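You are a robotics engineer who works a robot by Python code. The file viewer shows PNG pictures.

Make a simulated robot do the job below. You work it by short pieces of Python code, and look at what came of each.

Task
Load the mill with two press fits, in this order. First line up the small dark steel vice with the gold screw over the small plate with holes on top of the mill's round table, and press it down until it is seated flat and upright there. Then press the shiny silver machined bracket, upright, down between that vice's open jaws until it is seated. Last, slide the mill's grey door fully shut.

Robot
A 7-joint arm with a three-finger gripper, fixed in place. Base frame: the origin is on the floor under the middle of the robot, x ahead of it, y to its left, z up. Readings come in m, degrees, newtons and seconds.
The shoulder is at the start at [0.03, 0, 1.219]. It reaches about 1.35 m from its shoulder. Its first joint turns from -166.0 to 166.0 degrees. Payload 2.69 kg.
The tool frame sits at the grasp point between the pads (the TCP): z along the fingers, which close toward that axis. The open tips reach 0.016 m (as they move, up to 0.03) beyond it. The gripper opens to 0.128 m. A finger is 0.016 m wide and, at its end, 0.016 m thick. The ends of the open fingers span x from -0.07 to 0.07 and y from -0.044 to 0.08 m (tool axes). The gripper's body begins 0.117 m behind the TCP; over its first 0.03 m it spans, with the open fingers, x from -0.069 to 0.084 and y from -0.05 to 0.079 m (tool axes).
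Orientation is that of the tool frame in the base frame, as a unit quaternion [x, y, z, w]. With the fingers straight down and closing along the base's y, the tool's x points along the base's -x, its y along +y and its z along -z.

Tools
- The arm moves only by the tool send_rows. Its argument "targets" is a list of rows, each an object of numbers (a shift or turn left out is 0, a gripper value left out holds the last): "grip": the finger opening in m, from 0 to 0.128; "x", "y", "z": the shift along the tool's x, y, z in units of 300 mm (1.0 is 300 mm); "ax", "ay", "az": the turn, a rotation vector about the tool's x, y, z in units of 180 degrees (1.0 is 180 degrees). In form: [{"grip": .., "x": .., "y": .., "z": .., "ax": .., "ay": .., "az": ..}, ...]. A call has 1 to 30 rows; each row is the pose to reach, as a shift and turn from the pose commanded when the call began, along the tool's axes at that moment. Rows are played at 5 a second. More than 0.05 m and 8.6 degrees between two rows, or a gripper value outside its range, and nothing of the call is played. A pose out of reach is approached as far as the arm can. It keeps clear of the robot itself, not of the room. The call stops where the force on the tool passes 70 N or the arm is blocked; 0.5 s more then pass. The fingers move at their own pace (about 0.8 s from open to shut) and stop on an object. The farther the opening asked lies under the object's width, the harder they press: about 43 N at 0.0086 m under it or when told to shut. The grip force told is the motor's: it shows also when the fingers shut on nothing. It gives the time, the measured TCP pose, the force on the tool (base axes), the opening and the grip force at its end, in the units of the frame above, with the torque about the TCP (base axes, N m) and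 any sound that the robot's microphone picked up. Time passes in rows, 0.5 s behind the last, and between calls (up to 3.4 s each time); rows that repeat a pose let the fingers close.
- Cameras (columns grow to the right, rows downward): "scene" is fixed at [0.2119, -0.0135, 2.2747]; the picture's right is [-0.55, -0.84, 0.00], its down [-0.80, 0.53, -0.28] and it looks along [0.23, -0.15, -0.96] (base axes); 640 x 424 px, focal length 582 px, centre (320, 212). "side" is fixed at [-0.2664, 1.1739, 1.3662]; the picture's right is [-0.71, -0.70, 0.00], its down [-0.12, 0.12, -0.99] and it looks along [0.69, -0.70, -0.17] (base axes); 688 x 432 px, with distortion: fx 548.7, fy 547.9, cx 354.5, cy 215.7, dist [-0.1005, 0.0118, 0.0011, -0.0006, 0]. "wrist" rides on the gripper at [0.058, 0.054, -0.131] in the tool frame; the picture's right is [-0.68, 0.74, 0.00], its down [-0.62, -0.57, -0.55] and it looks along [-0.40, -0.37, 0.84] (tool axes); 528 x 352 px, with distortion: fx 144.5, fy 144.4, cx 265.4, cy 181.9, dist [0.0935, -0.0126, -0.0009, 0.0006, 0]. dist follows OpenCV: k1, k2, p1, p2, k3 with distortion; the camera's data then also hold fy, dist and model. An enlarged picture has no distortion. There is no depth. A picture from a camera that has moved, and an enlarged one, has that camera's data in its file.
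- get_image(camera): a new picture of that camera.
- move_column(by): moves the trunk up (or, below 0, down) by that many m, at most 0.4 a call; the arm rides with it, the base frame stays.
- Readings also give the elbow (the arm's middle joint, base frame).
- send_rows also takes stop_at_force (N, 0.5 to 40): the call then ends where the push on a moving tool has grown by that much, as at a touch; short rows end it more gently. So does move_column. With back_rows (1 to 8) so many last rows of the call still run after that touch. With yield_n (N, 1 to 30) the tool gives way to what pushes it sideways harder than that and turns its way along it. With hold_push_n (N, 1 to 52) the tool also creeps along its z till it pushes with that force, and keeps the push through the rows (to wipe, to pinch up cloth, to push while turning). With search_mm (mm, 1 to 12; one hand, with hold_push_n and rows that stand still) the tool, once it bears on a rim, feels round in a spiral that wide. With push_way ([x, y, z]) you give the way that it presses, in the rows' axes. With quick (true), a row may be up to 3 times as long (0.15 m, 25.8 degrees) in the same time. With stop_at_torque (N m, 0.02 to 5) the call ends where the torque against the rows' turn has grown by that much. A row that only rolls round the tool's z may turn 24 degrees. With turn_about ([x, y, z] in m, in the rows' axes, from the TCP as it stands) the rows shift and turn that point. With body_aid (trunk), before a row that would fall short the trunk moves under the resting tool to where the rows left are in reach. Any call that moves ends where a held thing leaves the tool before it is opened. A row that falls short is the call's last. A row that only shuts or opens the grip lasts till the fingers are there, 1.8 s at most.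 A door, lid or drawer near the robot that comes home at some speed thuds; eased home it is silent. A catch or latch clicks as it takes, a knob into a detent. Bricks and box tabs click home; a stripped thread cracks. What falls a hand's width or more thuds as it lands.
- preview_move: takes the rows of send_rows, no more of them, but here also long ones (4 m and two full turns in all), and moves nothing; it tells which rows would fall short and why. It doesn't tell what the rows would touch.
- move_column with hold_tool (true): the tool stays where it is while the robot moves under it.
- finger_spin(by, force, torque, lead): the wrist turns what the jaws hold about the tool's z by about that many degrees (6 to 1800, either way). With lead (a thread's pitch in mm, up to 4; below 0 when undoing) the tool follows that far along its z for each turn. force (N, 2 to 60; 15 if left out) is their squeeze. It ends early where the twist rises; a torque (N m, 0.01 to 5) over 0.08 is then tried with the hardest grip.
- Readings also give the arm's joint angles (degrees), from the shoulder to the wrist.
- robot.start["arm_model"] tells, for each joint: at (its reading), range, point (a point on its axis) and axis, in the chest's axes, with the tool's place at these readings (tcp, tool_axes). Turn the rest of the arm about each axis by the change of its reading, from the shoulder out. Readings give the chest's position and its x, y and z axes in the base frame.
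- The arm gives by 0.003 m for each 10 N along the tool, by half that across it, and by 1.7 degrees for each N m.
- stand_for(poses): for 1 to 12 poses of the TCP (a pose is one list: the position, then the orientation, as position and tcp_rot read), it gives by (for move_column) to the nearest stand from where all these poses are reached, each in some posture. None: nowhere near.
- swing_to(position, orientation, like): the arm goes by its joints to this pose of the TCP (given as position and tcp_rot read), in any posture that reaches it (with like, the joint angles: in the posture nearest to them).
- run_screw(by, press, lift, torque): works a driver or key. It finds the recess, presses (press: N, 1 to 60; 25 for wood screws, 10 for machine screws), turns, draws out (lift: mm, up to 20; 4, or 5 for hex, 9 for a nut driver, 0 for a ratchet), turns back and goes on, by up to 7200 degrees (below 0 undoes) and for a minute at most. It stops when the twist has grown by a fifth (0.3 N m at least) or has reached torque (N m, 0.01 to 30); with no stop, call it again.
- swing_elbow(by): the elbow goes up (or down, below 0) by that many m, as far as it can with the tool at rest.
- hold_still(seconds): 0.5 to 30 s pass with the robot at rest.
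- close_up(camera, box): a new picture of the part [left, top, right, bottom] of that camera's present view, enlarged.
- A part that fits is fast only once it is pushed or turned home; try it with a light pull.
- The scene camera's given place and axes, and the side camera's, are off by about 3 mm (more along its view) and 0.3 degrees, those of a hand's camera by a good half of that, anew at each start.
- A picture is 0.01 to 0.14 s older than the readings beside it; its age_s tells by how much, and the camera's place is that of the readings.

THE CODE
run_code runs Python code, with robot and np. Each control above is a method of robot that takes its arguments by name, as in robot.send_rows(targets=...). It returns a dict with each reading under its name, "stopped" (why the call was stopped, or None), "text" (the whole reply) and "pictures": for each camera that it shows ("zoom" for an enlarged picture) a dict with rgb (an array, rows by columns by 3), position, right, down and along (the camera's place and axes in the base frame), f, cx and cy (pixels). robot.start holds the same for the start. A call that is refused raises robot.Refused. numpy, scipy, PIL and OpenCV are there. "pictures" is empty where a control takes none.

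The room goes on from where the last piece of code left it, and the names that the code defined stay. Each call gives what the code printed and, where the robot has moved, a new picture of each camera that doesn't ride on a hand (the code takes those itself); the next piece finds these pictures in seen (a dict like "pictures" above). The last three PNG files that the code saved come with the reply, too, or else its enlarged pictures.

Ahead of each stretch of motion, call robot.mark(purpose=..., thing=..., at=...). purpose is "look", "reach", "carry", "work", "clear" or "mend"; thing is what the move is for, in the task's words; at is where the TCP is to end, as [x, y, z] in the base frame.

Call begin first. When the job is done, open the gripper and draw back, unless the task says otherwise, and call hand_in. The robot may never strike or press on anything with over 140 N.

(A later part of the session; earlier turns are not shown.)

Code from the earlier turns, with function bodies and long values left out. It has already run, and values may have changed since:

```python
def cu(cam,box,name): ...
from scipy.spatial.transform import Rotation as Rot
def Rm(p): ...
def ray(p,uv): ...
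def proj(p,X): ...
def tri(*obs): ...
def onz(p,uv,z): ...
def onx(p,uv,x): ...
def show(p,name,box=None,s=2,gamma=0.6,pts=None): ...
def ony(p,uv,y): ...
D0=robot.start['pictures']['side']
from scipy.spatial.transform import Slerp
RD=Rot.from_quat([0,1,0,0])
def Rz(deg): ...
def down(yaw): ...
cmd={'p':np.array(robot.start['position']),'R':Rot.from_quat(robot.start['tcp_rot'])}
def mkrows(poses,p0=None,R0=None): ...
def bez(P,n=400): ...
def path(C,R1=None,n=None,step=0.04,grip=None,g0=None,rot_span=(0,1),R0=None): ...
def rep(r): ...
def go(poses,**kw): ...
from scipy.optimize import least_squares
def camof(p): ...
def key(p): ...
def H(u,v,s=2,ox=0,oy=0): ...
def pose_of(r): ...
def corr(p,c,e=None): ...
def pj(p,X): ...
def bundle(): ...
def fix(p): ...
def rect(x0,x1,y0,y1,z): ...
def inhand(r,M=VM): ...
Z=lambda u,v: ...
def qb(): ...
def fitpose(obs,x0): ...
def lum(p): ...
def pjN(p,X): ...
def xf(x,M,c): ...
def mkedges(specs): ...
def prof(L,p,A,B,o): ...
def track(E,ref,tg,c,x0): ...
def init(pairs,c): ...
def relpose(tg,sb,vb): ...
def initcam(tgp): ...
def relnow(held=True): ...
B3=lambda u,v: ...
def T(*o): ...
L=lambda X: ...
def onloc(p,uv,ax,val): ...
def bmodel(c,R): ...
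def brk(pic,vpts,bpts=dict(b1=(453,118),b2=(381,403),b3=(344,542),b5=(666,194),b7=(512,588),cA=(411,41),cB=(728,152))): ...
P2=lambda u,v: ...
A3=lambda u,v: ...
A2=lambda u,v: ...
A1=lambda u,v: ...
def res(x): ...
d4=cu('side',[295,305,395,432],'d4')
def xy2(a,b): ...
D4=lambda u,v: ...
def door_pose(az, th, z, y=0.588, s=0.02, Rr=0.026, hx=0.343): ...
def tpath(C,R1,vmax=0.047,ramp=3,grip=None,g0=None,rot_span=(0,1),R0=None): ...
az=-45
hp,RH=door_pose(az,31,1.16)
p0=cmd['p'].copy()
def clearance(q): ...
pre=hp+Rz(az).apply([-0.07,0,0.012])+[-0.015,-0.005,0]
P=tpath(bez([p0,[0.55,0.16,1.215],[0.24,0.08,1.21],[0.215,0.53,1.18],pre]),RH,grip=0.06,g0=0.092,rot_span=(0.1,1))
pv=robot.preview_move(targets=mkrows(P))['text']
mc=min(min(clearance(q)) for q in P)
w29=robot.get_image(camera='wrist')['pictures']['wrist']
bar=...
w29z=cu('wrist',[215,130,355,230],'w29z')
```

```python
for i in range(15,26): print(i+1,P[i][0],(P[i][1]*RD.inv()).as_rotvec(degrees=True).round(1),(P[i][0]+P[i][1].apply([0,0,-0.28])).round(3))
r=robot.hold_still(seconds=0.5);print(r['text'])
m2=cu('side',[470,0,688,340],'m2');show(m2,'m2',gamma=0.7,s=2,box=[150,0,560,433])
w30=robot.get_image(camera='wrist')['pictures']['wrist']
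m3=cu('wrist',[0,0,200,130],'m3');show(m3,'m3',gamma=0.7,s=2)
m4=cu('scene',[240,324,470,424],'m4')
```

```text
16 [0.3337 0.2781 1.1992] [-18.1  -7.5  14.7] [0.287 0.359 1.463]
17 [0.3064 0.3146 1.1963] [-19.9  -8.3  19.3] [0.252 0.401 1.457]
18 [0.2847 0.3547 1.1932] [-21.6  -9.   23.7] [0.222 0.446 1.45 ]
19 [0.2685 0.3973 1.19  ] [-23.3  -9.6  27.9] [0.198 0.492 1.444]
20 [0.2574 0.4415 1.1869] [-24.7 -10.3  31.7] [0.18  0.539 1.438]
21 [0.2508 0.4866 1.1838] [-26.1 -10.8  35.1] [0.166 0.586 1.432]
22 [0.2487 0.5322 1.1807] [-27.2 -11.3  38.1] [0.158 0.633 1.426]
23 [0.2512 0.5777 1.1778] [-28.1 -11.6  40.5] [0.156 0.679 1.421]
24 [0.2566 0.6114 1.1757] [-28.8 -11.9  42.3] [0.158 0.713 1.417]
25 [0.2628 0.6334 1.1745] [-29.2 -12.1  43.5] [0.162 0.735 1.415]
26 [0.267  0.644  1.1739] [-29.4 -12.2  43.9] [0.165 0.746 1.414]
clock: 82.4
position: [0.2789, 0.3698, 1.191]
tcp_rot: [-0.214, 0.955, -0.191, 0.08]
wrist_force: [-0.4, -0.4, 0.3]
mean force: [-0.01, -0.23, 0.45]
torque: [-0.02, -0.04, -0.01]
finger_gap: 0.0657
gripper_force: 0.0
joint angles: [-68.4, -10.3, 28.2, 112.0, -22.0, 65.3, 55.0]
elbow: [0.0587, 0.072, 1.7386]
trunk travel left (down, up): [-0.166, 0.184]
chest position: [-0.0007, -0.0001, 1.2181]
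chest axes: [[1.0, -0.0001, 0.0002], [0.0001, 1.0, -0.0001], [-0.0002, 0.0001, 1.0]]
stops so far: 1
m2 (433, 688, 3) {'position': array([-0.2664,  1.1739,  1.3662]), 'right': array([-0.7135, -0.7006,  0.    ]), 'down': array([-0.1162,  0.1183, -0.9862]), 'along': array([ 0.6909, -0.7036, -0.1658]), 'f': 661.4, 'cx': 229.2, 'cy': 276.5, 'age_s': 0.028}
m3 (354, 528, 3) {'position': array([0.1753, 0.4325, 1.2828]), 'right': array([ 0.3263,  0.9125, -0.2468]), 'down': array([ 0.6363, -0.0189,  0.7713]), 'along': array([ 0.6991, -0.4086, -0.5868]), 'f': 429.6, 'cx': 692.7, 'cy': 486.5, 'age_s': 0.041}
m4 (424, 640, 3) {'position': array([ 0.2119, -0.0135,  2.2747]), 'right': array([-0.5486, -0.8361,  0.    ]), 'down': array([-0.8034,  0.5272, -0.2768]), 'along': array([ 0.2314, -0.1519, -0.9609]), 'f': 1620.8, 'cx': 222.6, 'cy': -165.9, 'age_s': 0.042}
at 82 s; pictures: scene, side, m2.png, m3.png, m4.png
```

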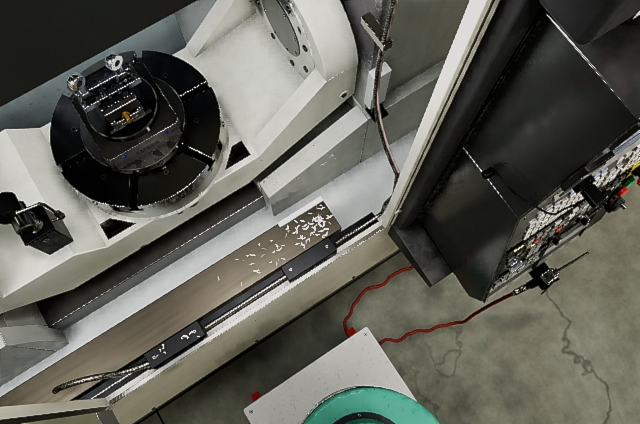

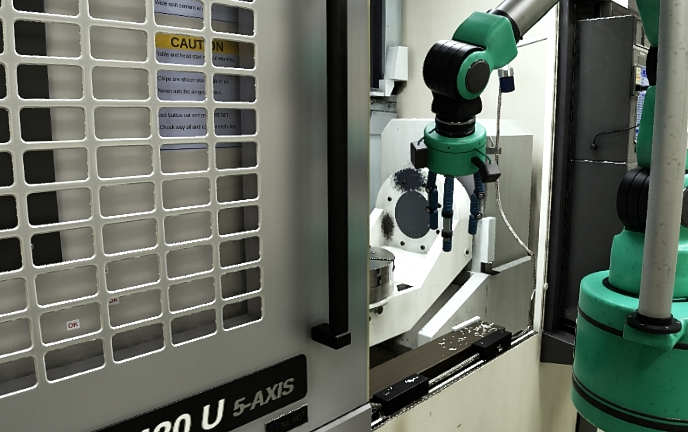

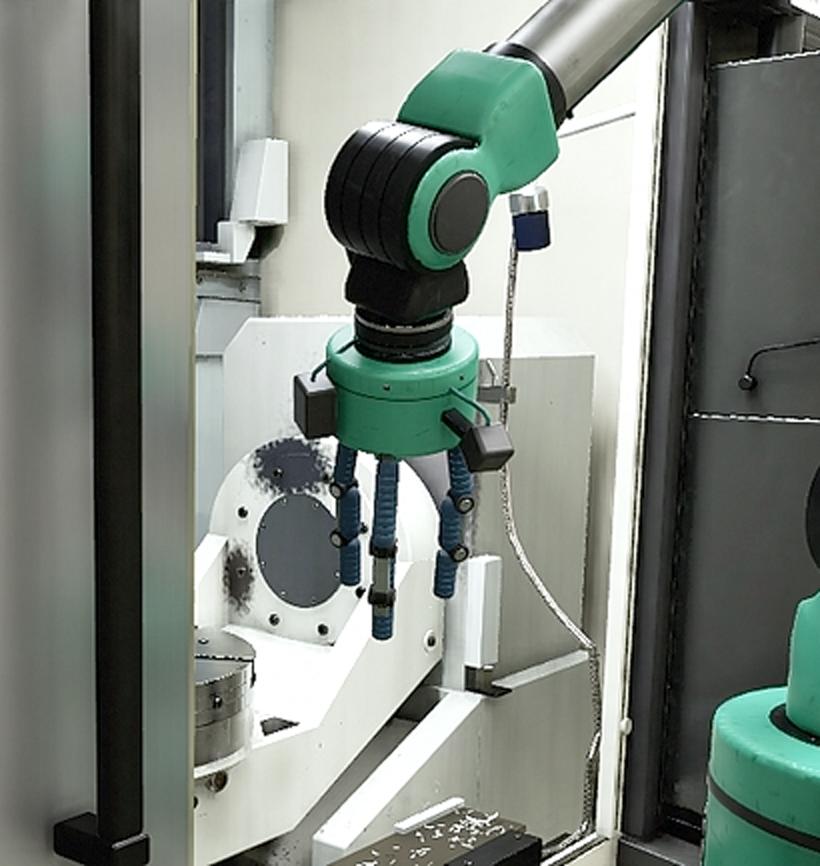

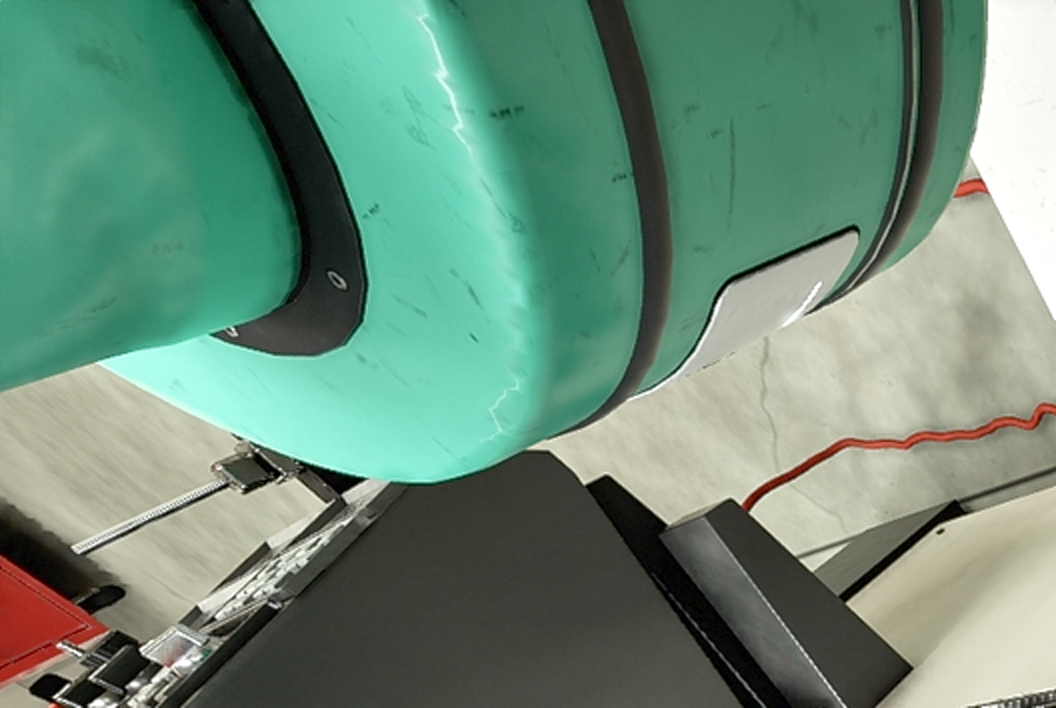

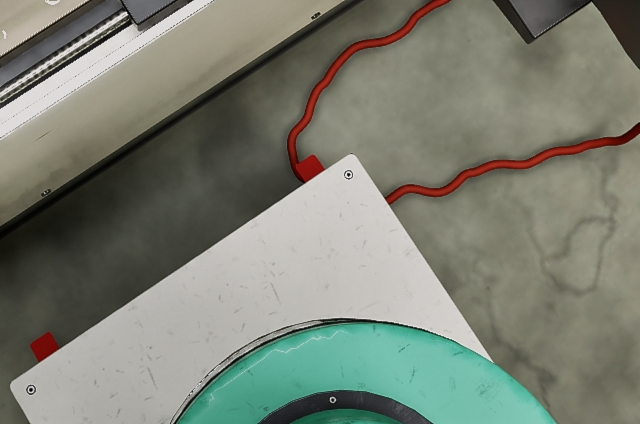

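```python
cmd['p']=np.array(r['position']);cmd['R']=Rot.from_quat(r['tcp_rot'])
print(robot.preview_move(targets=mkrows(P[18:]))['text'])
P2_=path(bez([cmd['p'],P[20][0]]),P[20][1],n=30);print(robot.preview_move(targets=mkrows(P2_))['text'])
J=np.array([0.03,0,0])
W=[(J+Rz(a).apply(cmd['p']-J),Rz(a)*cmd['R']) for a in np.arange(1,30,1.)];print('turn',robot.preview_move(targets=mkrows(W))['text'])
u=np.array([np.cos(np.radians(68.4)),np.sin(np.radians(68.4)),0])
for dr,dz in [(0.05,0),(0.1,0),(0.2,0),(0.3,0),(0.1,-0.1),(0.1,0.2),(0.2,0.2)]:
    q=cmd['p']+u*dr+[0,0,dz]
    W=[(J+Rz(a).apply(q-J),Rz(a)*cmd['R']) for a in np.arange(-4,26,1.)];print(dr,dz,robot.preview_move(targets=mkrows(W))['text'][:200])
```

```text
every row is in reach
every row is in reach
turn would fall short: row 18, 19, 20, 21, 22, 23, 24, 25, 26, 27, 28, 29 (row 18: the arm would meet the robot's body; short by 0.007 m and 1.0 degrees; no clear posture reaches the last pose from here; it does with the tool turned by [17.0, 25.0, 2.0] degrees about the base axes; with body_aid the robot looks for a place from which the rows are in reach)
0.05 0 would fall short: row 22, 23, 24, 25, 26, 27, 28, 29, 30 (row 22: the arm would meet the robot's body; short by 0.008 m and 1.0 degrees; no clear posture reaches the last pose from here; with body_aid
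0.1 0 would fall short: row 22, 23, 24, 25, 26, 27, 28, 29, 30 (row 22: the arm would meet the robot's body; short by 0.009 m and 1.0 degrees; no clear posture reaches the last pose from here; with body_aid
0.2 0 would fall short: row 20, 21, 22, 23, 24, 25, 26, 27, 28, 29, 30 (row 20: the arm would meet the robot's body; short by 0.008 m and 1.0 degrees; no clear posture reaches the last pose from here; with 
0.3 0 would fall short: row 20, 21, 22, 23, 24, 25, 26, 27, 28, 29, 30 (row 20: the arm would meet the robot's body; short by 0.006 m and 0.0 degrees; no clear posture reaches the last pose from here; with 
0.1 -0.1 would fall short: row 22, 23, 24, 25, 26, 27, 28, 29, 30 (row 22: the arm would meet the robot's body; short by 0.01 m and 1.0 degrees; no clear posture reaches the last pose from here; with body_aid 
0.1 0.2 would fall short: row 22, 23, 24, 25, 26, 27, 28, 29, 30 (row 22: the arm would meet the robot's body; short by 0.01 m and 1.0 degrees; no clear posture reaches the last pose from here; with body_aid 
0.2 0.2 would fall short: row 20, 21, 22, 23, 24, 25, 26, 27, 28, 29, 30 (row 20: the arm would meet the robot's body; short by 0.009 m and 1.0 degrees; no clear posture reaches the last pose from here; with
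at 82 s; pictures: scene, side
```

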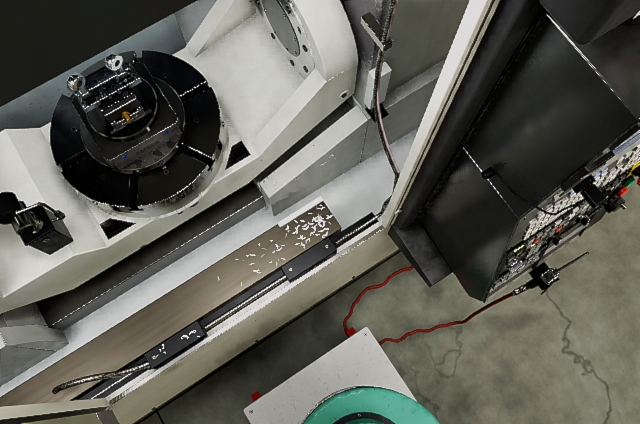

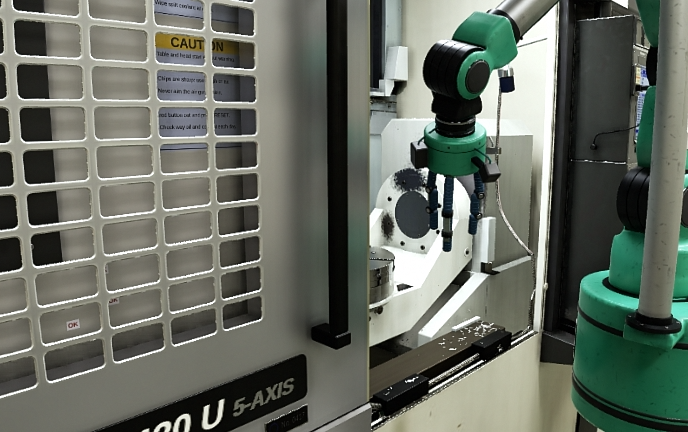

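```python
hz=cu('wrist',[420,60,528,190],'hz');show(hz,'hz',gamma=0.45,s=2)
```

```text
hz (354, 528, 3) {'position': array([0.1753, 0.4325, 1.2828]), 'right': array([ 0.3263,  0.9125, -0.2468]), 'down': array([ 0.6363, -0.0189,  0.7713]), 'along': array([ 0.6991, -0.4086, -0.5868]), 'f': 437.9, 'cx': -219.1, 'cy': 331.0, 'age_s': 0.041}
at 82 s; pictures: hz.png
```

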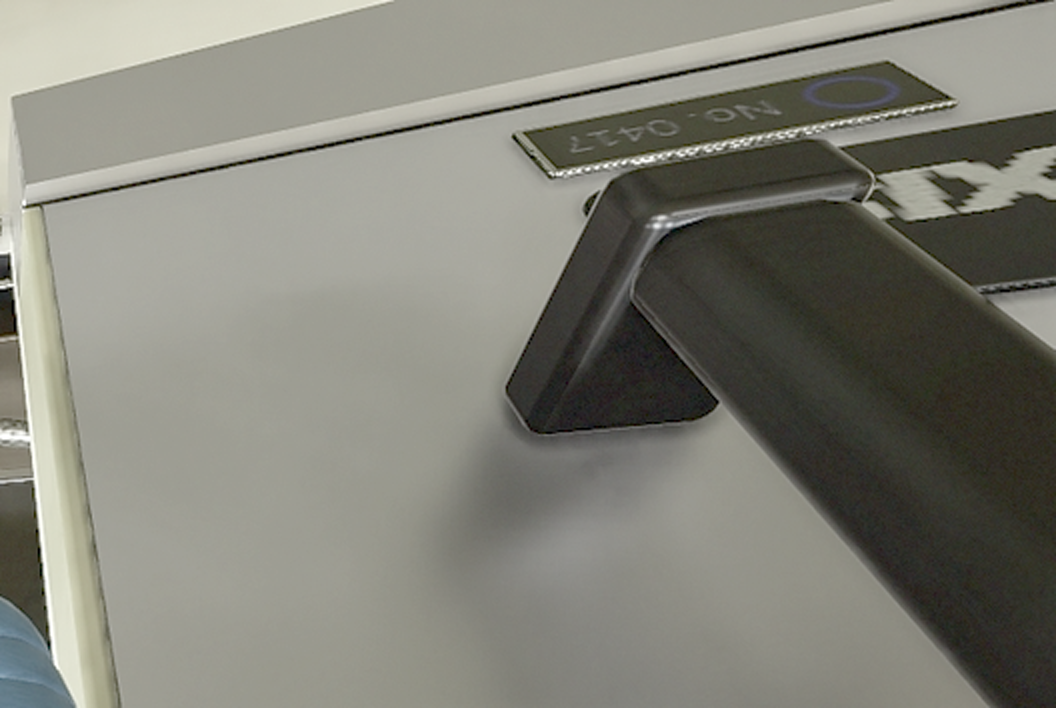

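```python
print('label',T((hz,H(549,179)),(d4,D4(155,670))),T((hz,H(512,133)),(d4,D4(158,795))))
print('kick',T((hz,H(25,207)),(d4,D4(569,650))))
print('standoff',T((hz,H(654,224)),(d4,D4(444,180))),T((hz,H(878,182)),(d4,D4(351,211))),T((hz,H(535,437)),(d4,D4(280,117))),T((hz,H(724,412)),(d4,D4(184,152))))
def azim(p,uv):
    o,d=ray(fix(p),uv);n=np.array([-d[1],d[0]]);n/=np.linalg.norm(n);return n,n@o[:2]
Ls=[azim(hz,H(850,552)),azim(hz,H(1000,304)),azim(d4,D4(302,60)),azim(d4,D4(431,60))];print(Ls)
def sup(x,n): return abs(n[0])*(x[2]-x[4])+abs(n[1])*(x[3]-x[4])+x[4]
s=least_squares(lambda x:[abs(n@x[:2]-c)-sup(x,n) for n,c in Ls]+[(x[3]-0.015)*0.5,(x[4]-0.006)*0.3],[0.343,0.588,0.01,0.015,0.006],x_scale=1e-3);print(s.x,s.fun)
```

```text
label (array([0.3892, 0.6198, 0.8976]), [0.4, 0.4]) (array([0.3883, 0.62  , 0.8635]), [0.1, 0.1])
kick (array([0.3898, 0.4647, 0.8423]), [0.1, 0.1])
standoff (array([0.329 , 0.5761, 1.0324]), [0.8, 0.8]) (array([0.3276, 0.6079, 1.0335]), [0.0, 0.0]) (array([0.3875, 0.5761, 1.0329]), [0.3, 0.3]) (array([0.3851, 0.6101, 1.0333]), [0.2, 0.2])
[(array([-0.648 ,  0.7617]), np.float64(0.21560162954805775)), (array([-0.7471,  0.6647]), np.float64(0.1563039997176967)), (array([0.6778, 0.7353]), np.float64(0.6802371898649054)), (array([0.7045, 0.7097]), np.float64(0.6430464197690623))]
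[0.3384 0.592  0.0107 0.015  0.006 ] [ 0.0002  0.0002 -0.0002 -0.0002 -0.      0.    ]
at 82 s; pictures: none, as the robot has not moved
```

```python
hp,RH=door_pose(-45,31,1.17,y=0.592,hx=0.3384,Rr=0.028,s=0.019)
def clearance(q):
    p,R,g=q;Rr=g/2+0.008;pts=[]
    for a in np.radians([90,210,330]):
        e=np.array([np.cos(a),np.sin(a),0]);pts+=[(e*Rr+[0,0,z],0.0085) for z in(0.028,0.015,0.003)]+[(e*(Rr+0.0066)+[0,0,-0.01],0.011),(e*(Rr+0.008)+[0,0,-0.052],0.011)]
    pts+=[(np.array([0,0,-0.12]),0.055),(np.array([0.062,0.057,-0.14]),0.025),(np.array([-0.06,0.045,-0.14]),0.025),(np.array([0,0,-0.28]),0.07)]
    def bd(X,lo,hi): return np.linalg.norm(np.maximum(0,np.maximum(np.array(lo)-X[:2],X[:2]-np.array(hi))))
    W=[(p+R.apply(x),r_) for x,r_ in pts];w=W[-1][0]
    return np.array([min(bd(X,[0.388,0.46],[0.48,1.5])-r_ for X,r_ in W),min(bd(X,[0.3277,0.577],[0.3491,0.607])-r_ for X,r_ in W),np.degrees(np.arctan2(w[1],w[0]-0.03))])
p0=cmd['p'].copy()
C=bez([p0,[0.268,0.47,1.187],[0.245,0.60,1.183],[0.225,0.70,1.18],hp+Rz(-45).apply([-0.065,0,0.006]),hp])
Rmid=door_pose(-45,19,1.17)[1]
n=28;P=path(C,n=n);sl=Slerp([0,0.55,1],Rot.concatenate([cmd['R'],Rmid,RH]))
sm=lambda t:3*t*t-2*t**3
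def rt(t): return 0.55*sm(min(1,t/0.5))+0.45*sm(np.clip((t-0.6)/0.33,0,1))
P=[(q[0],sl(min(1,rt((i+1)/n))),0.062) for i,q in enumerate(P)]
for q in P: print(q[0],clearance(q))
print(robot.preview_move(targets=mkrows(P))['text'])
print(robot.preview_move(targets=mkrows(P[3::4]+[(hp-[0,d,0],RH) for d in np.arange(0.05,0.91,0.05)]))['text'])
```

```text
[0.2788 0.3711 1.1909] [ 0.0807  0.0809 68.4353]
[0.2783 0.375  1.1908] [ 0.0821  0.0782 68.611 ]
[0.2776 0.3812 1.1906] [ 0.0844  0.0739 68.89  ]
[0.2766 0.3895 1.1902] [ 0.0835  0.0685 69.2594]
[0.2754 0.3998 1.1898] [ 0.0784  0.0627 69.7055]
[0.2738 0.4118 1.1894] [ 0.0723  0.0569 70.2148]
[0.272  0.4253 1.1889] [ 0.0677  0.0522 70.7745]
[0.2699 0.4402 1.1884] [ 0.066   0.0494 71.3732]
[0.2677 0.4563 1.1878] [ 0.0677  0.0495 72.0004]
[0.2653 0.4733 1.1872] [ 0.0703  0.0528 72.6473]
[0.2627 0.4911 1.1866] [ 0.073   0.0539 73.3054]
[0.2602 0.5094 1.1859] [ 0.0758  0.0444 73.9672]
[0.2576 0.5282 1.1853] [ 0.0784  0.0335 74.6243]
[0.2553 0.5472 1.1846] [ 0.0808  0.0238 75.2672]
[0.2533 0.5663 1.1838] [ 0.0828  0.0225 75.8652]
[0.2518 0.5852 1.1831] [ 0.0843  0.024  76.3833]
[0.2512 0.6037 1.1823] [ 0.0849  0.0246 76.8016]
[0.2522 0.6216 1.1813] [ 0.0838  0.0287 77.2287]
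[0.2567 0.6381 1.18  ] [ 0.079   0.0359 77.5246]
[0.2697 0.6458 1.1782] [ 0.0656  0.0361 77.1467]
[0.2837 0.6407 1.1767] [ 0.0513  0.0284 76.556 ]
[0.2949 0.633  1.1756] [ 0.0396  0.0203 76.1396]
[0.3041 0.6253 1.1747] [ 0.03    0.0122 75.8288]
[0.3118 0.6183 1.1739] [ 0.0221  0.0073 75.5653]
[0.3178 0.6125 1.1732] [ 0.0159  0.0071 75.3031]
[0.3222 0.6082 1.1727] [ 0.0114  0.0072 75.002 ]
[0.325  0.6054 1.1723] [ 0.0086  0.0073 74.74  ]
[0.3259 0.6045 1.1722] [ 0.0077  0.0064 74.6495]
every row is in reach
every row is in reach
at 82 s; pictures: scene, side
```

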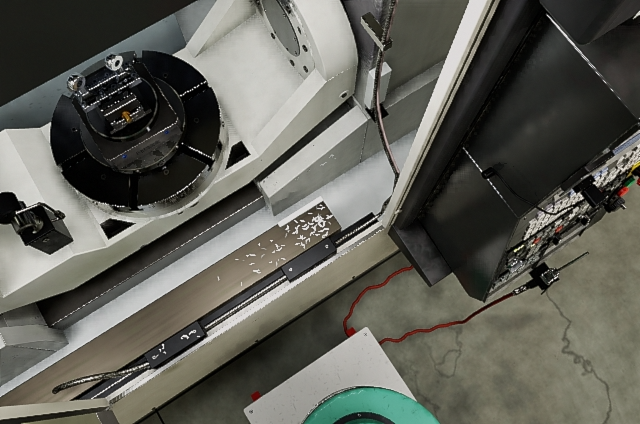

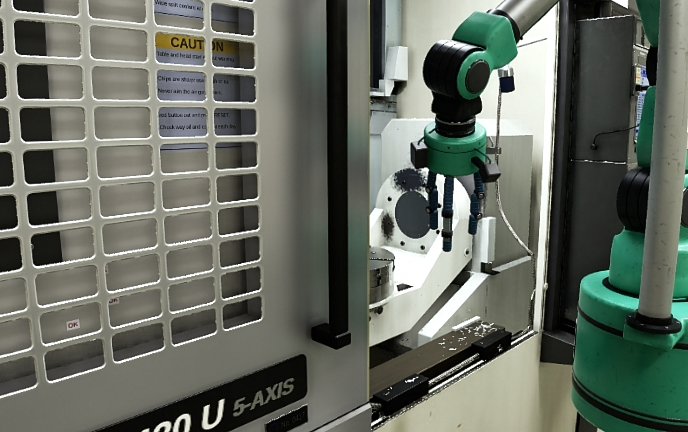

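```python
robot.mark(purpose='reach',thing="mill's grey door",at=hp.tolist())
r=go(P)
w31=robot.get_image(camera='wrist')['pictures']['wrist'];show(w31,'w31',gamma=0.6)
s31=cu('side',[280,180,430,310],'s31');show(s31,'s31',gamma=0.55,s=1.5)
```

```text
clock: 85.7
position: [0.2726, 0.4206, 1.1907]
tcp_rot: [-0.289, 0.938, -0.174, 0.074]
wrist_force: [-0.2, 0.0, 0.2]
torque: [0.02, 0.01, 0.03]
finger_gap: 0.0615
gripper_force: 0.1
joint angles: [-70.6, -6.9, 27.5, 108.1, -20.8, 64.3, 47.5]
elbow: [0.0655, 0.0961, 1.7356]
joints allow a turn about the tool's z of: [120.0, 0.0]
the forearm leant on something, up to 70 N
trunk travel left (down, up): [-0.166, 0.184]
chest position: [-0.0004, -0.0003, 1.2181]
chest axes: [[1.0, -0.0001, 0.0], [0.0001, 1.0, 0.0], [0.0, 0.0, 1.0]]
hardest press of base, trunk or arm so far: 70 N
stops so far: 2
stopped in row 9: the arm was blocked (forearm on the robot's body); the commanded pose is now the measured one
cmd [0.2726 0.4206 1.1907] tilt/yaw [-20.3676  -8.6621  33.8289]
s31 (433, 688, 3) {'position': array([-0.2664,  1.1739,  1.3662]), 'right': array([-0.7135, -0.7006,  0.    ]), 'down': array([-0.1162,  0.1183, -0.9862]), 'along': array([ 0.6909, -0.7036, -0.1658]), 'f': 1817.9, 'cx': 342.1, 'cy': 118.7, 'age_s': 0.039}
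at 86 s; hardest press of base, trunk or arm so far: 70 N; pictures: scene, side, w31.png, s31.png
```

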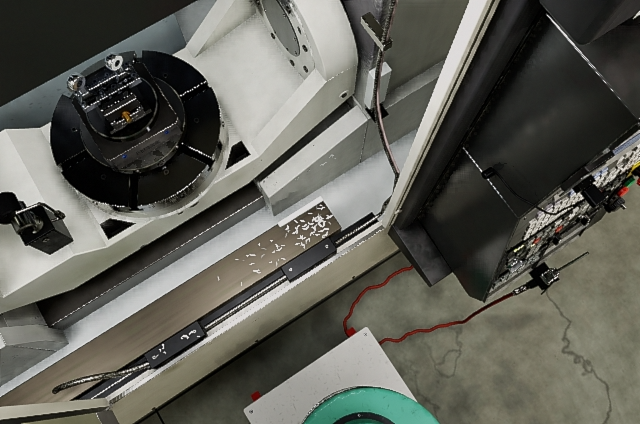

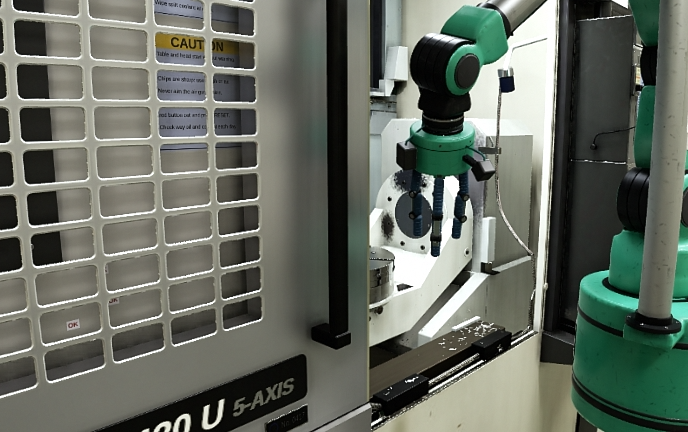

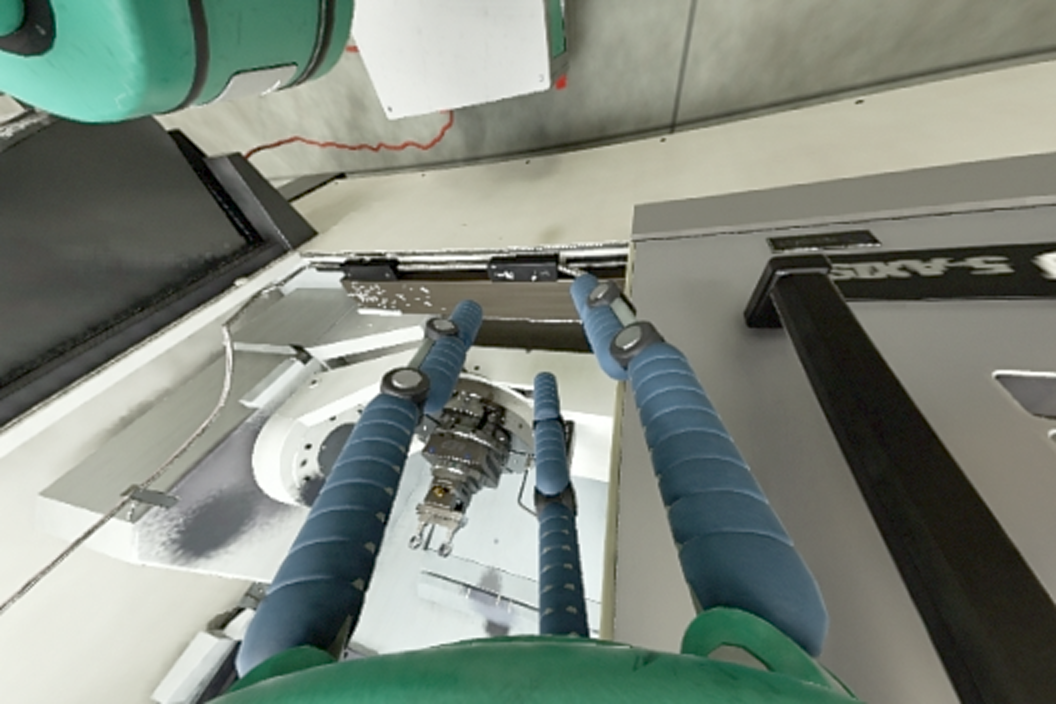

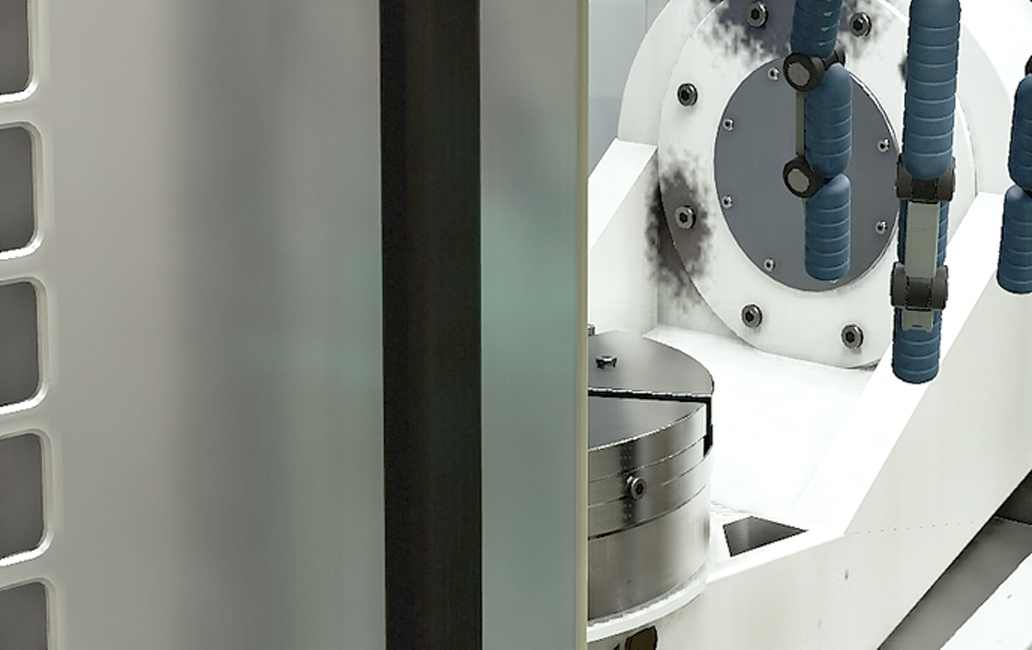

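```python
M1=lambda u,v:H(u,v,2,150)
print('mast foot',onz(fix(D0),(654,316),1.05),onz(fix(D0),(654,316),1.04))
for uv in[(637,300),(671,300),(659,10),(687,100),(651,100)]: print(uv,ony(fix(D0),uv,0.155))
AZ0=60
hp,RH=door_pose(AZ0,31,1.17,y=0.592,hx=0.3384,Rr=0.0275,s=0.019)
pre=hp+Rz(AZ0).apply([-0.06,0,0.006])
def wrist(p,R): return p+R.apply([0,0,-0.28])
def cyl(w): return np.array([np.degrees(np.arctan2(w[1],w[0]-0.03)),np.hypot(w[1],w[0]-0.03),w[2]])
def uncyl(c): return np.array([0.03+c[1]*np.cos(np.radians(c[0])),c[1]*np.sin(np.radians(c[0])),c[2]])
c0,c1=cyl(wrist(cmd['p'],cmd['R'])),cyl(wrist(pre,RH));print(c0,c1,np.degrees((cmd['R'].inv()*RH).magnitude()))
sl=Slerp([0,1],Rot.concatenate([cmd['R'],RH]));n=17
v=np.array([min(1,(i+1)/3,(n-i)/3) for i in range(n)]);U=np.cumsum(v)/v.sum();P=[]
for u in U:
    u=min(u,1);c=c0+(c1-c0)*u;c[0]=c0[0]+(c1[0]-c0[0])*(1-(1-u)**3);R=sl(u);P.append((uncyl(c)-R.apply([0,0,-0.28]),R,0.056))
P+=[(pre+(hp-pre)*u,RH,0.056) for u in (0.2,0.45,0.68,0.86,0.96,1)]
for q in P: print(q[0],clearance(q))
print(robot.preview_move(targets=mkrows(P))['text'])
```

```text
mast foot [-0.0324  0.2138  1.05  ] [-0.0249  0.1834  1.04  ]
(637, 300) [0.0142 0.155  1.0537]
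(671, 300) [-0.0432  0.155   1.066 ]
(659, 10) [0.0111 0.155  1.5609]
(687, 100) [-0.0409  0.155   1.4097]
(651, 100) [0.017  0.155  1.4101]
[70.6612  0.53    1.4507] [63.7162  0.4462  1.4184] 115.40501420835226
[0.2805 0.4203 1.1903] [ 0.0645  0.0521 70.2084]
[0.2953 0.4205 1.1897] [ 0.0506  0.0497 69.3628]
[0.3149 0.4225 1.1888] [ 0.032   0.0481 68.2372]
[0.3313 0.4265 1.1881] [ 0.0161  0.0484 67.2721]
[0.3444 0.4322 1.1874] [ 0.0026  0.0505 66.4551]
[0.3544 0.4394 1.1868] [-0.0085  0.0541 65.774 ]
[0.3612 0.4478 1.1863] [-0.0085  0.0593 65.2163]
[0.3649 0.4572 1.1857] [-0.0085  0.0659 64.7698]
[0.3656 0.4671 1.1852] [-0.0085  0.0655 64.422 ]
[0.3634 0.4772 1.1845] [-0.0043  0.0537 64.1607]
[0.3584 0.4873 1.1838] [-0.0085  0.0411 63.9734]
[0.3508 0.4969 1.183 ] [-0.0085  0.031  63.8479]
[0.3409 0.5057 1.1821] [-0.0035  0.0197 63.7718]
[0.3289 0.5136 1.181 ] [ 0.0078  0.0117 63.7327]
[0.3151 0.52   1.1798] [ 0.0217  0.0155 63.7183]
[0.305  0.5235 1.1788] [ 0.0323  0.0265 63.7163]
[0.2997 0.5249 1.1783] [ 0.0379  0.033  63.7162]
[0.3057 0.5353 1.1771] [ 0.0319  0.0229 63.6189]
[0.3132 0.5483 1.1756] [ 0.0244  0.0109 63.5043]
[0.3201 0.5603 1.1743] [ 0.0175  0.0059 63.405 ]
[0.3255 0.5696 1.1732] [ 0.0121  0.006  63.3312]
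[0.3285 0.5748 1.1726] [ 0.0091  0.0061 63.2915]
[0.3297 0.5769 1.1723] [ 0.0079  0.0059 63.2759]
every row is in reach
at 86 s; hardest press of base, trunk or arm so far: 70 N; pictures: scene, side
```

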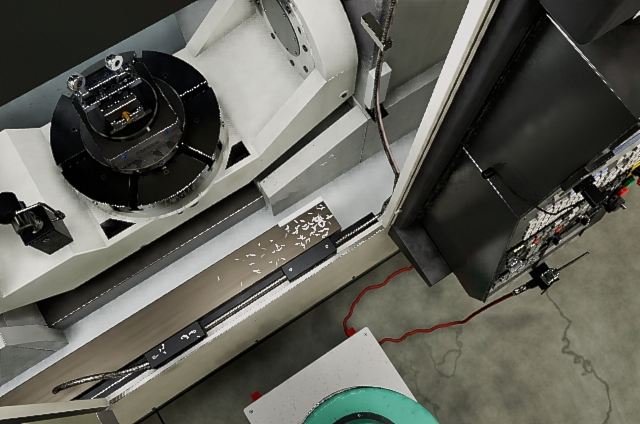

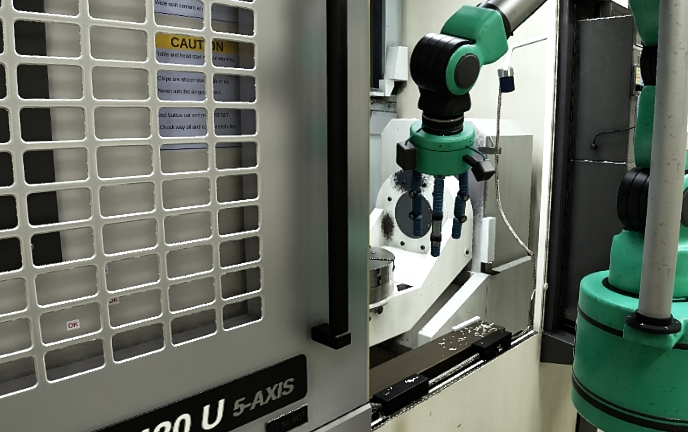

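```python
def split(R):
    z=R.apply([0,0,1]);ax=np.cross([0,0,-1.],z);tv=ax/np.linalg.norm(ax)*np.arccos(-z[2])
    return tv,(Rot.from_rotvec(tv).inv()*R*RD.inv()).as_rotvec(degrees=True)[2]
(t0,y0),(t1,y1)=split(cmd['R']),split(RH);print(y0,y1)
n=18;v=np.array([min(1,(i+1)/3,(n-i)/2) for i in range(n)]);U=np.cumsum(v)/v.sum();P=[]
for u in U:
    u=min(u,1);c=c0+(c1-c0)*(1-(1-u)**1.3);c[0]=c0[0]+(c1[0]-c0[0])*(1-(1-u)**3);R=Rot.from_rotvec(t0+(t1-t0)*u)*down(y0+(y1-y0)*u);P.append((uncyl(c)-R.apply([0,0,-0.28]),R,0.056))
P+=[(pre+(hp-pre)*u,RH,0.056) for u in (0.2,0.45,0.68,0.86,0.96,1)]
for q in P: print(q[0],clearance(q))
print(max(np.degrees((a[1].inv()*b[1]).magnitude()) for a,b in zip(P,P[1:])))
print(robot.preview_move(targets=mkrows(P))['text'])
def azs(y): return np.interp(y,[-0.12,-0.05,0.36,0.43],[-65,-58,52,60])
def dp(y): return door_pose(azs(y),31+2*(60-azs(y))/125,1.17,y=y,hx=0.3384,Rr=0.0275,s=0.019)
W=[dp(y) for y in np.arange(0.55,-0.29,-0.04)]
for q in W: print(q[0],cyl(wrist(*q)))
print(robot.preview_move(targets=mkrows(P[3::4]+W))['text'])
```

```text
34.24837612299916 150.0
[0.2757 0.4213 1.1887] [ 0.0683  0.0539 70.2488]
[0.2813 0.423  1.1849] [ 0.0618  0.0547 69.4735]
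[0.2885 0.4261 1.1797] [ 0.0539  0.0574 68.4295]
[0.2943 0.4298 1.1752] [ 0.0483  0.0617 67.5201]
[0.2989 0.434  1.1713] [ 0.0448  0.0672 66.7358]
[0.3023 0.4389 1.168 ] [ 0.043   0.0739 66.0675]
[0.3048 0.4443 1.1654] [ 0.0435  0.0814 65.5059]
[0.3064 0.4502 1.1634] [ 0.0453  0.082  65.0417]
[0.3073 0.4566 1.1621] [ 0.0481  0.0735 64.6657]
[0.3076 0.4634 1.1614] [ 0.0476  0.0654 64.3684]
[0.3073 0.4706 1.1614] [ 0.0413  0.058  64.1408]
[0.3066 0.4781 1.1621] [ 0.0379  0.0506 63.9734]
[0.3056 0.486  1.1634] [ 0.0365  0.043  63.8571]
[0.3043 0.494  1.1654] [ 0.0358  0.0369 63.7825]
[0.3029 0.5024 1.1681] [ 0.0358  0.033  63.7404]
[0.3014 0.511  1.1716] [ 0.0364  0.0315 63.7214]
[0.3001 0.52   1.1758] [ 0.0374  0.0321 63.7164]
[0.2997 0.5249 1.1783] [ 0.0379  0.033  63.7162]
[0.3057 0.5353 1.1771] [ 0.0319  0.0229 63.6189]
[0.3132 0.5483 1.1756] [ 0.0244  0.0109 63.5043]
[0.3201 0.5603 1.1743] [ 0.0175  0.0059 63.405 ]
[0.3255 0.5696 1.1732] [ 0.0121  0.006  63.3312]
[0.3285 0.5748 1.1726] [ 0.0091  0.0061 63.2915]
[0.3297 0.5769 1.1723] [ 0.0079  0.0059 63.2759]
7.176940099928679
every row is in reach
[0.3297 0.5349 1.1723] [60.9675  0.4689  1.4124]
[0.3297 0.4949 1.1723] [58.4061  0.4344  1.4124]
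[0.3297 0.4549 1.1723] [55.4095  0.4009  1.4124]
[0.3297 0.4149 1.1723] [51.8777  0.3686  1.4124]
[0.3285 0.3756 1.1723] [49.8491  0.3357  1.4121]
[0.327  0.3368 1.1723] [48.2407  0.3041  1.4119]
[0.3247 0.2991 1.1722] [49.0231  0.2759  1.4114]
[0.323  0.2618 1.1722] [49.7884  0.2533  1.4109]
[0.3217 0.2249 1.1721] [50.2233  0.2362  1.4104]
[0.321  0.1881 1.1721] [49.9685  0.2241  1.4099]
[0.321  0.1513 1.172 ] [48.6863  0.2164  1.4094]
[0.3215 0.1146 1.172 ] [46.1283  0.2127  1.4089]
[0.3226 0.0776 1.1719] [42.1823  0.2128  1.4084]
[0.3243 0.0404 1.1719] [36.8947  0.2167  1.4079]
[0.3265 0.0029 1.1718] [30.4679  0.2249  1.4074]
[ 0.3291 -0.0351  1.1718] [23.2276  0.2378  1.4069]
[ 0.3302 -0.0745  1.1718] [14.6892  0.2364  1.4067]
[ 0.331  -0.1141  1.1717] [5.8155 0.2378 1.4066]
[ 0.331  -0.1541  1.1717] [-3.8474  0.2371  1.4066]
[ 0.331  -0.1941  1.1717] [-13.2979   0.2431   1.4066]
[ 0.331  -0.2341  1.1717] [-22.0702   0.2552   1.4066]
every row is in reach
at 86 s; hardest press of base, trunk or arm so far: 70 N; pictures: scene, side
```

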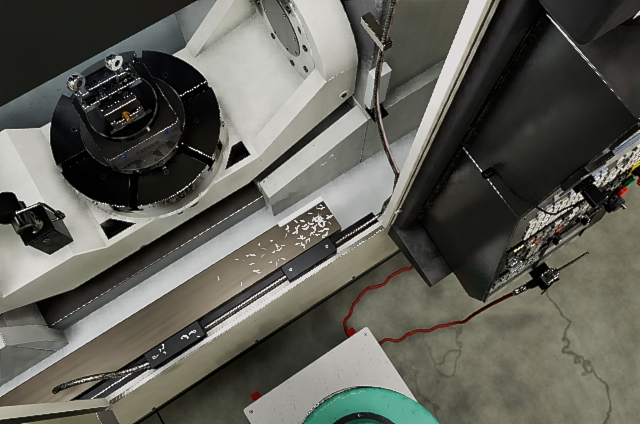

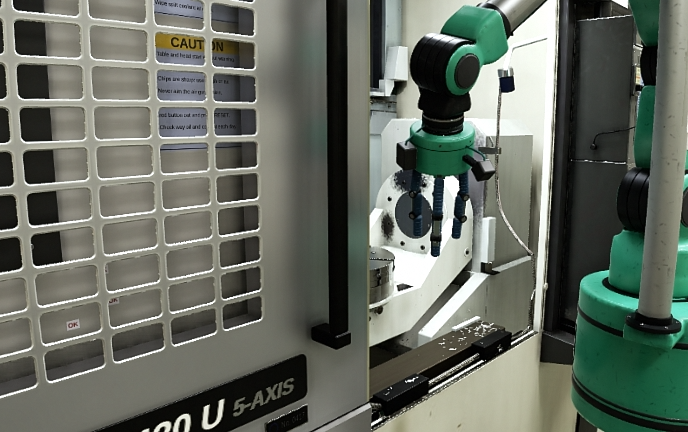

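```python
robot.mark(purpose='mend',thing="mill's grey door",at=pre.tolist())
r=go(P[:18])
w32=robot.get_image(camera='wrist')['pictures']['wrist']
def barpts(y=0.592): return [rect(0.3277,0.3491,y-0.015,y+0.015,z) for z in (1.033,1.10,1.17,1.24)]
show(fix(w32),'w32',gamma=0.6,pts=barpts())
s32=cu('side',[290,170,440,300],'s32');show(s32,'s32',gamma=0.55,s=1.5)
```

```text
clock: 89.7
position: [0.2984, 0.5231, 1.178]
tcp_rot: [0.931, -0.25, 0.071, -0.257]
wrist_force: [0.0, 0.3, 0.8]
torque: [0.01, 0.04, 0.02]
finger_gap: 0.0555
gripper_force: 0.1
joint angles: [-63.7, -12.7, 27.1, 120.1, -7.5, 14.8, -79.6]
elbow: [0.0523, 0.0441, 1.7436]
joints allow a turn about the tool's z of: [250.0, -90.0]
the forearm leant on something, up to 67 N
trunk travel left (down, up): [-0.166, 0.184]
chest position: [-0.0004, -0.0002, 1.2181]
chest axes: [[1.0, -0.0001, 0.0], [0.0001, 1.0, 0.0], [0.0, 0.0, 1.0]]
hardest press of base, trunk or arm so far: 70 N
stops so far: 2
cmd [0.2997 0.5249 1.1783] tilt/yaw [-11.0742 -40.0855 145.2125]
s32 (433, 688, 3) {'position': array([-0.2664,  1.1739,  1.3662]), 'right': array([-0.7135, -0.7006,  0.    ]), 'down': array([-0.1162,  0.1183, -0.9862]), 'along': array([ 0.6909, -0.7036, -0.1658]), 'f': 1817.9, 'cx': 308.7, 'cy': 152.3, 'age_s': 0.029}
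at 90 s; hardest press of base, trunk or arm so far: 70 N; pictures: scene, side, w32.png, s32.png
```

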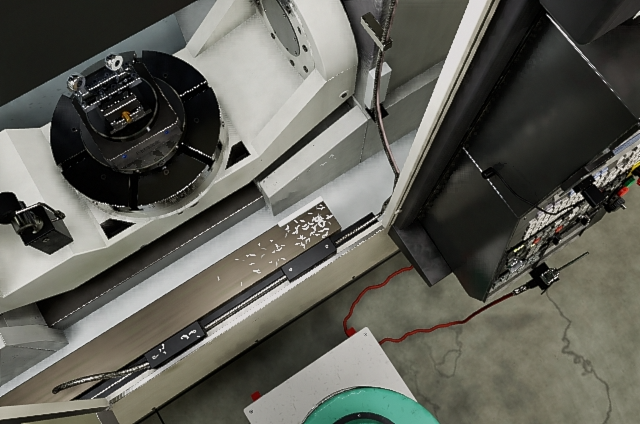

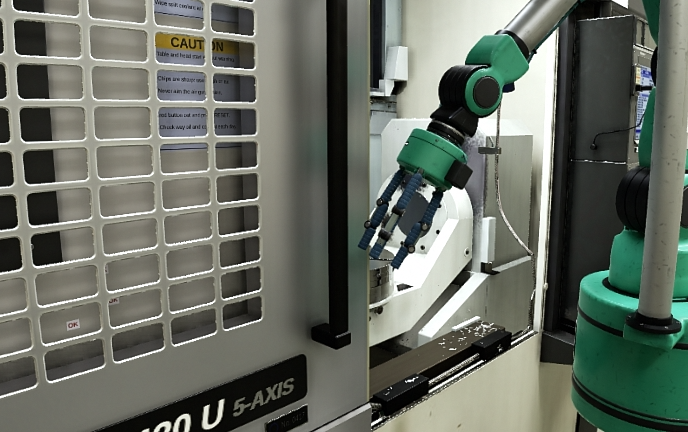

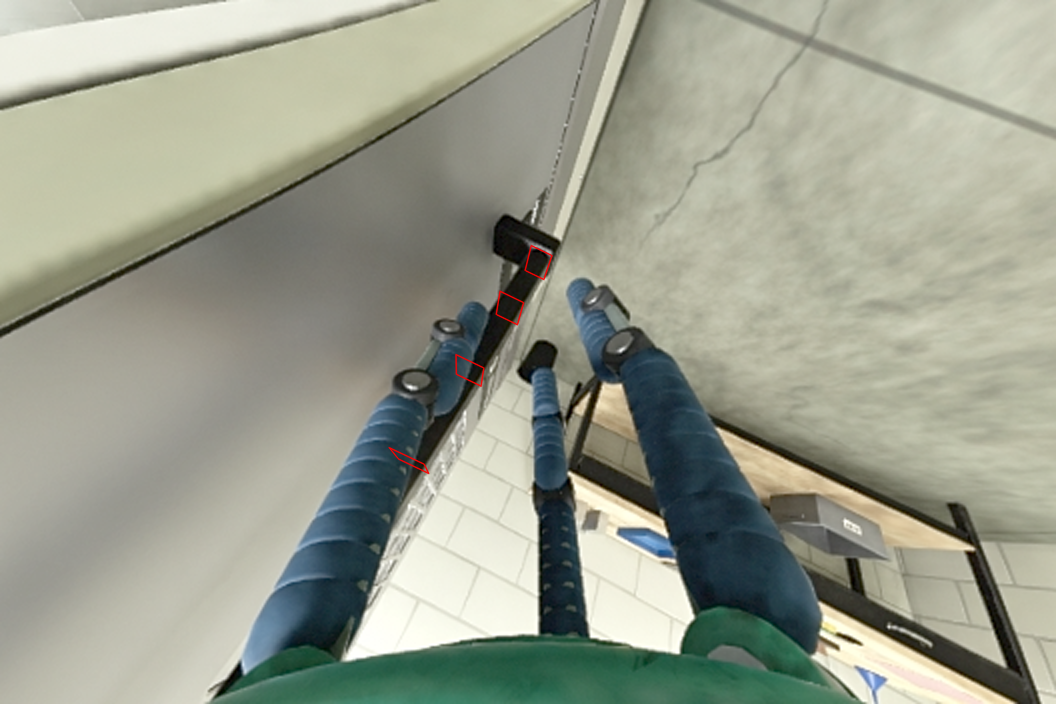

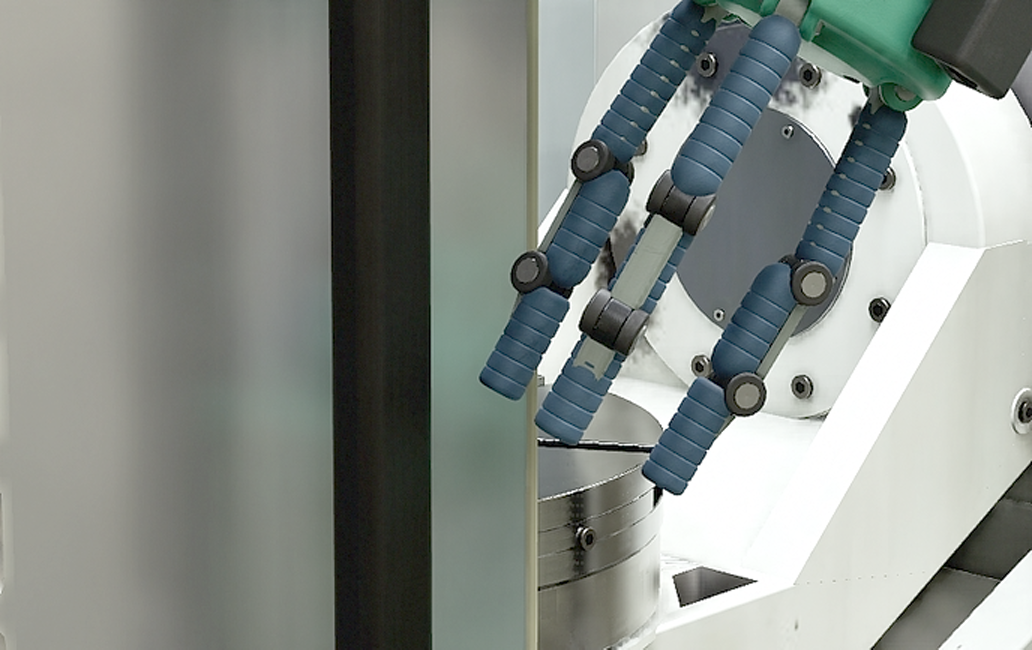

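```python
r=robot.hold_still(seconds=0.5);print(r['text'])
if 'leant' not in r['text']:
    robot.mark(purpose='reach',thing="mill's grey door",at=hp.tolist())
    off=np.array([0.0008,0.0012,0])
    r=go([(q[0]+off,q[1],q[2]) for q in P[18:]])
    w33=cu('wrist',[170,110,340,260],'w33');show(fix(w33),'w33',gamma=0.5,pts=barpts()[:3])
    s33=cu('side',[300,190,420,290],'s33');show(s33,'s33',gamma=0.5,s=1.5)
```

```text
clock: 90.2
position: [0.2986, 0.5233, 1.1779]
tcp_rot: [0.931, -0.249, 0.07, -0.257]
wrist_force: [-0.5, 0.0, 0.0]
mean force: [0.06, 0.36, -0.28]
torque: [0.03, 0.02, 0.02]
finger_gap: 0.0555
gripper_force: 0.0
joint angles: [-63.7, -12.6, 27.0, 120.0, -7.5, 14.9, -79.7]
elbow: [0.054, 0.0481, 1.7395]
trunk travel left (down, up): [-0.166, 0.184]
chest position: [-0.0004, -0.0001, 1.2181]
chest axes: [[1.0, -0.0001, 0.0], [0.0001, 1.0, -0.0001], [0.0, 0.0001, 1.0]]
hardest press of base, trunk or arm so far: 70 N
stops so far: 2
clock: 91.7
position: [0.33, 0.577, 1.1712]
tcp_rot: [0.931, -0.249, 0.07, -0.256]
wrist_force: [0.2, 0.4, 0.0]
torque: [0.04, -0.02, 0.02]
finger_gap: 0.0555
gripper_force: 0.0
joint angles: [-63.3, -5.9, 26.8, 113.1, -6.7, 15.3, -80.7]
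elbow: [0.0799, 0.101, 1.7333]
joints allow a turn about the tool's z of: [250.0, -30.0]
trunk travel left (down, up): [-0.166, 0.184]
chest position: [-0.0004, -0.0002, 1.2181]
chest axes: [[1.0, -0.0001, 0.0], [0.0001, 1.0, 0.0], [0.0, 0.0, 1.0]]
hardest press of base, trunk or arm so far: 70 N
stops so far: 2
cmd [0.3305 0.5781 1.1723] tilt/yaw [-10.9294 -39.9703 145.3606]
w33 (354, 528, 3) {'position': array([0.3254, 0.4516, 1.2543]), 'right': array([-0.9022, -0.2107, -0.3764]), 'down': array([-0.4308,  0.4872,  0.7596]), 'along': array([ 0.0233,  0.8475, -0.5303]), 'f': 349.2, 'cx': 287.2, 'cy': 169.7, 'age_s': 0.047}
s33 (433, 688, 3) {'position': array([-0.2664,  1.1739,  1.3662]), 'right': array([-0.7135, -0.7006,  0.    ]), 'down': array([-0.1162,  0.1183, -0.9862]), 'along': array([ 0.6909, -0.7036, -0.1658]), 'f': 2366.4, 'cx': 319.9, 'cy': 111.2, 'age_s': 0.033}
at 92 s; hardest press of base, trunk or arm so far: 70 N; pictures: scene, side, w33.png, s33.png
```

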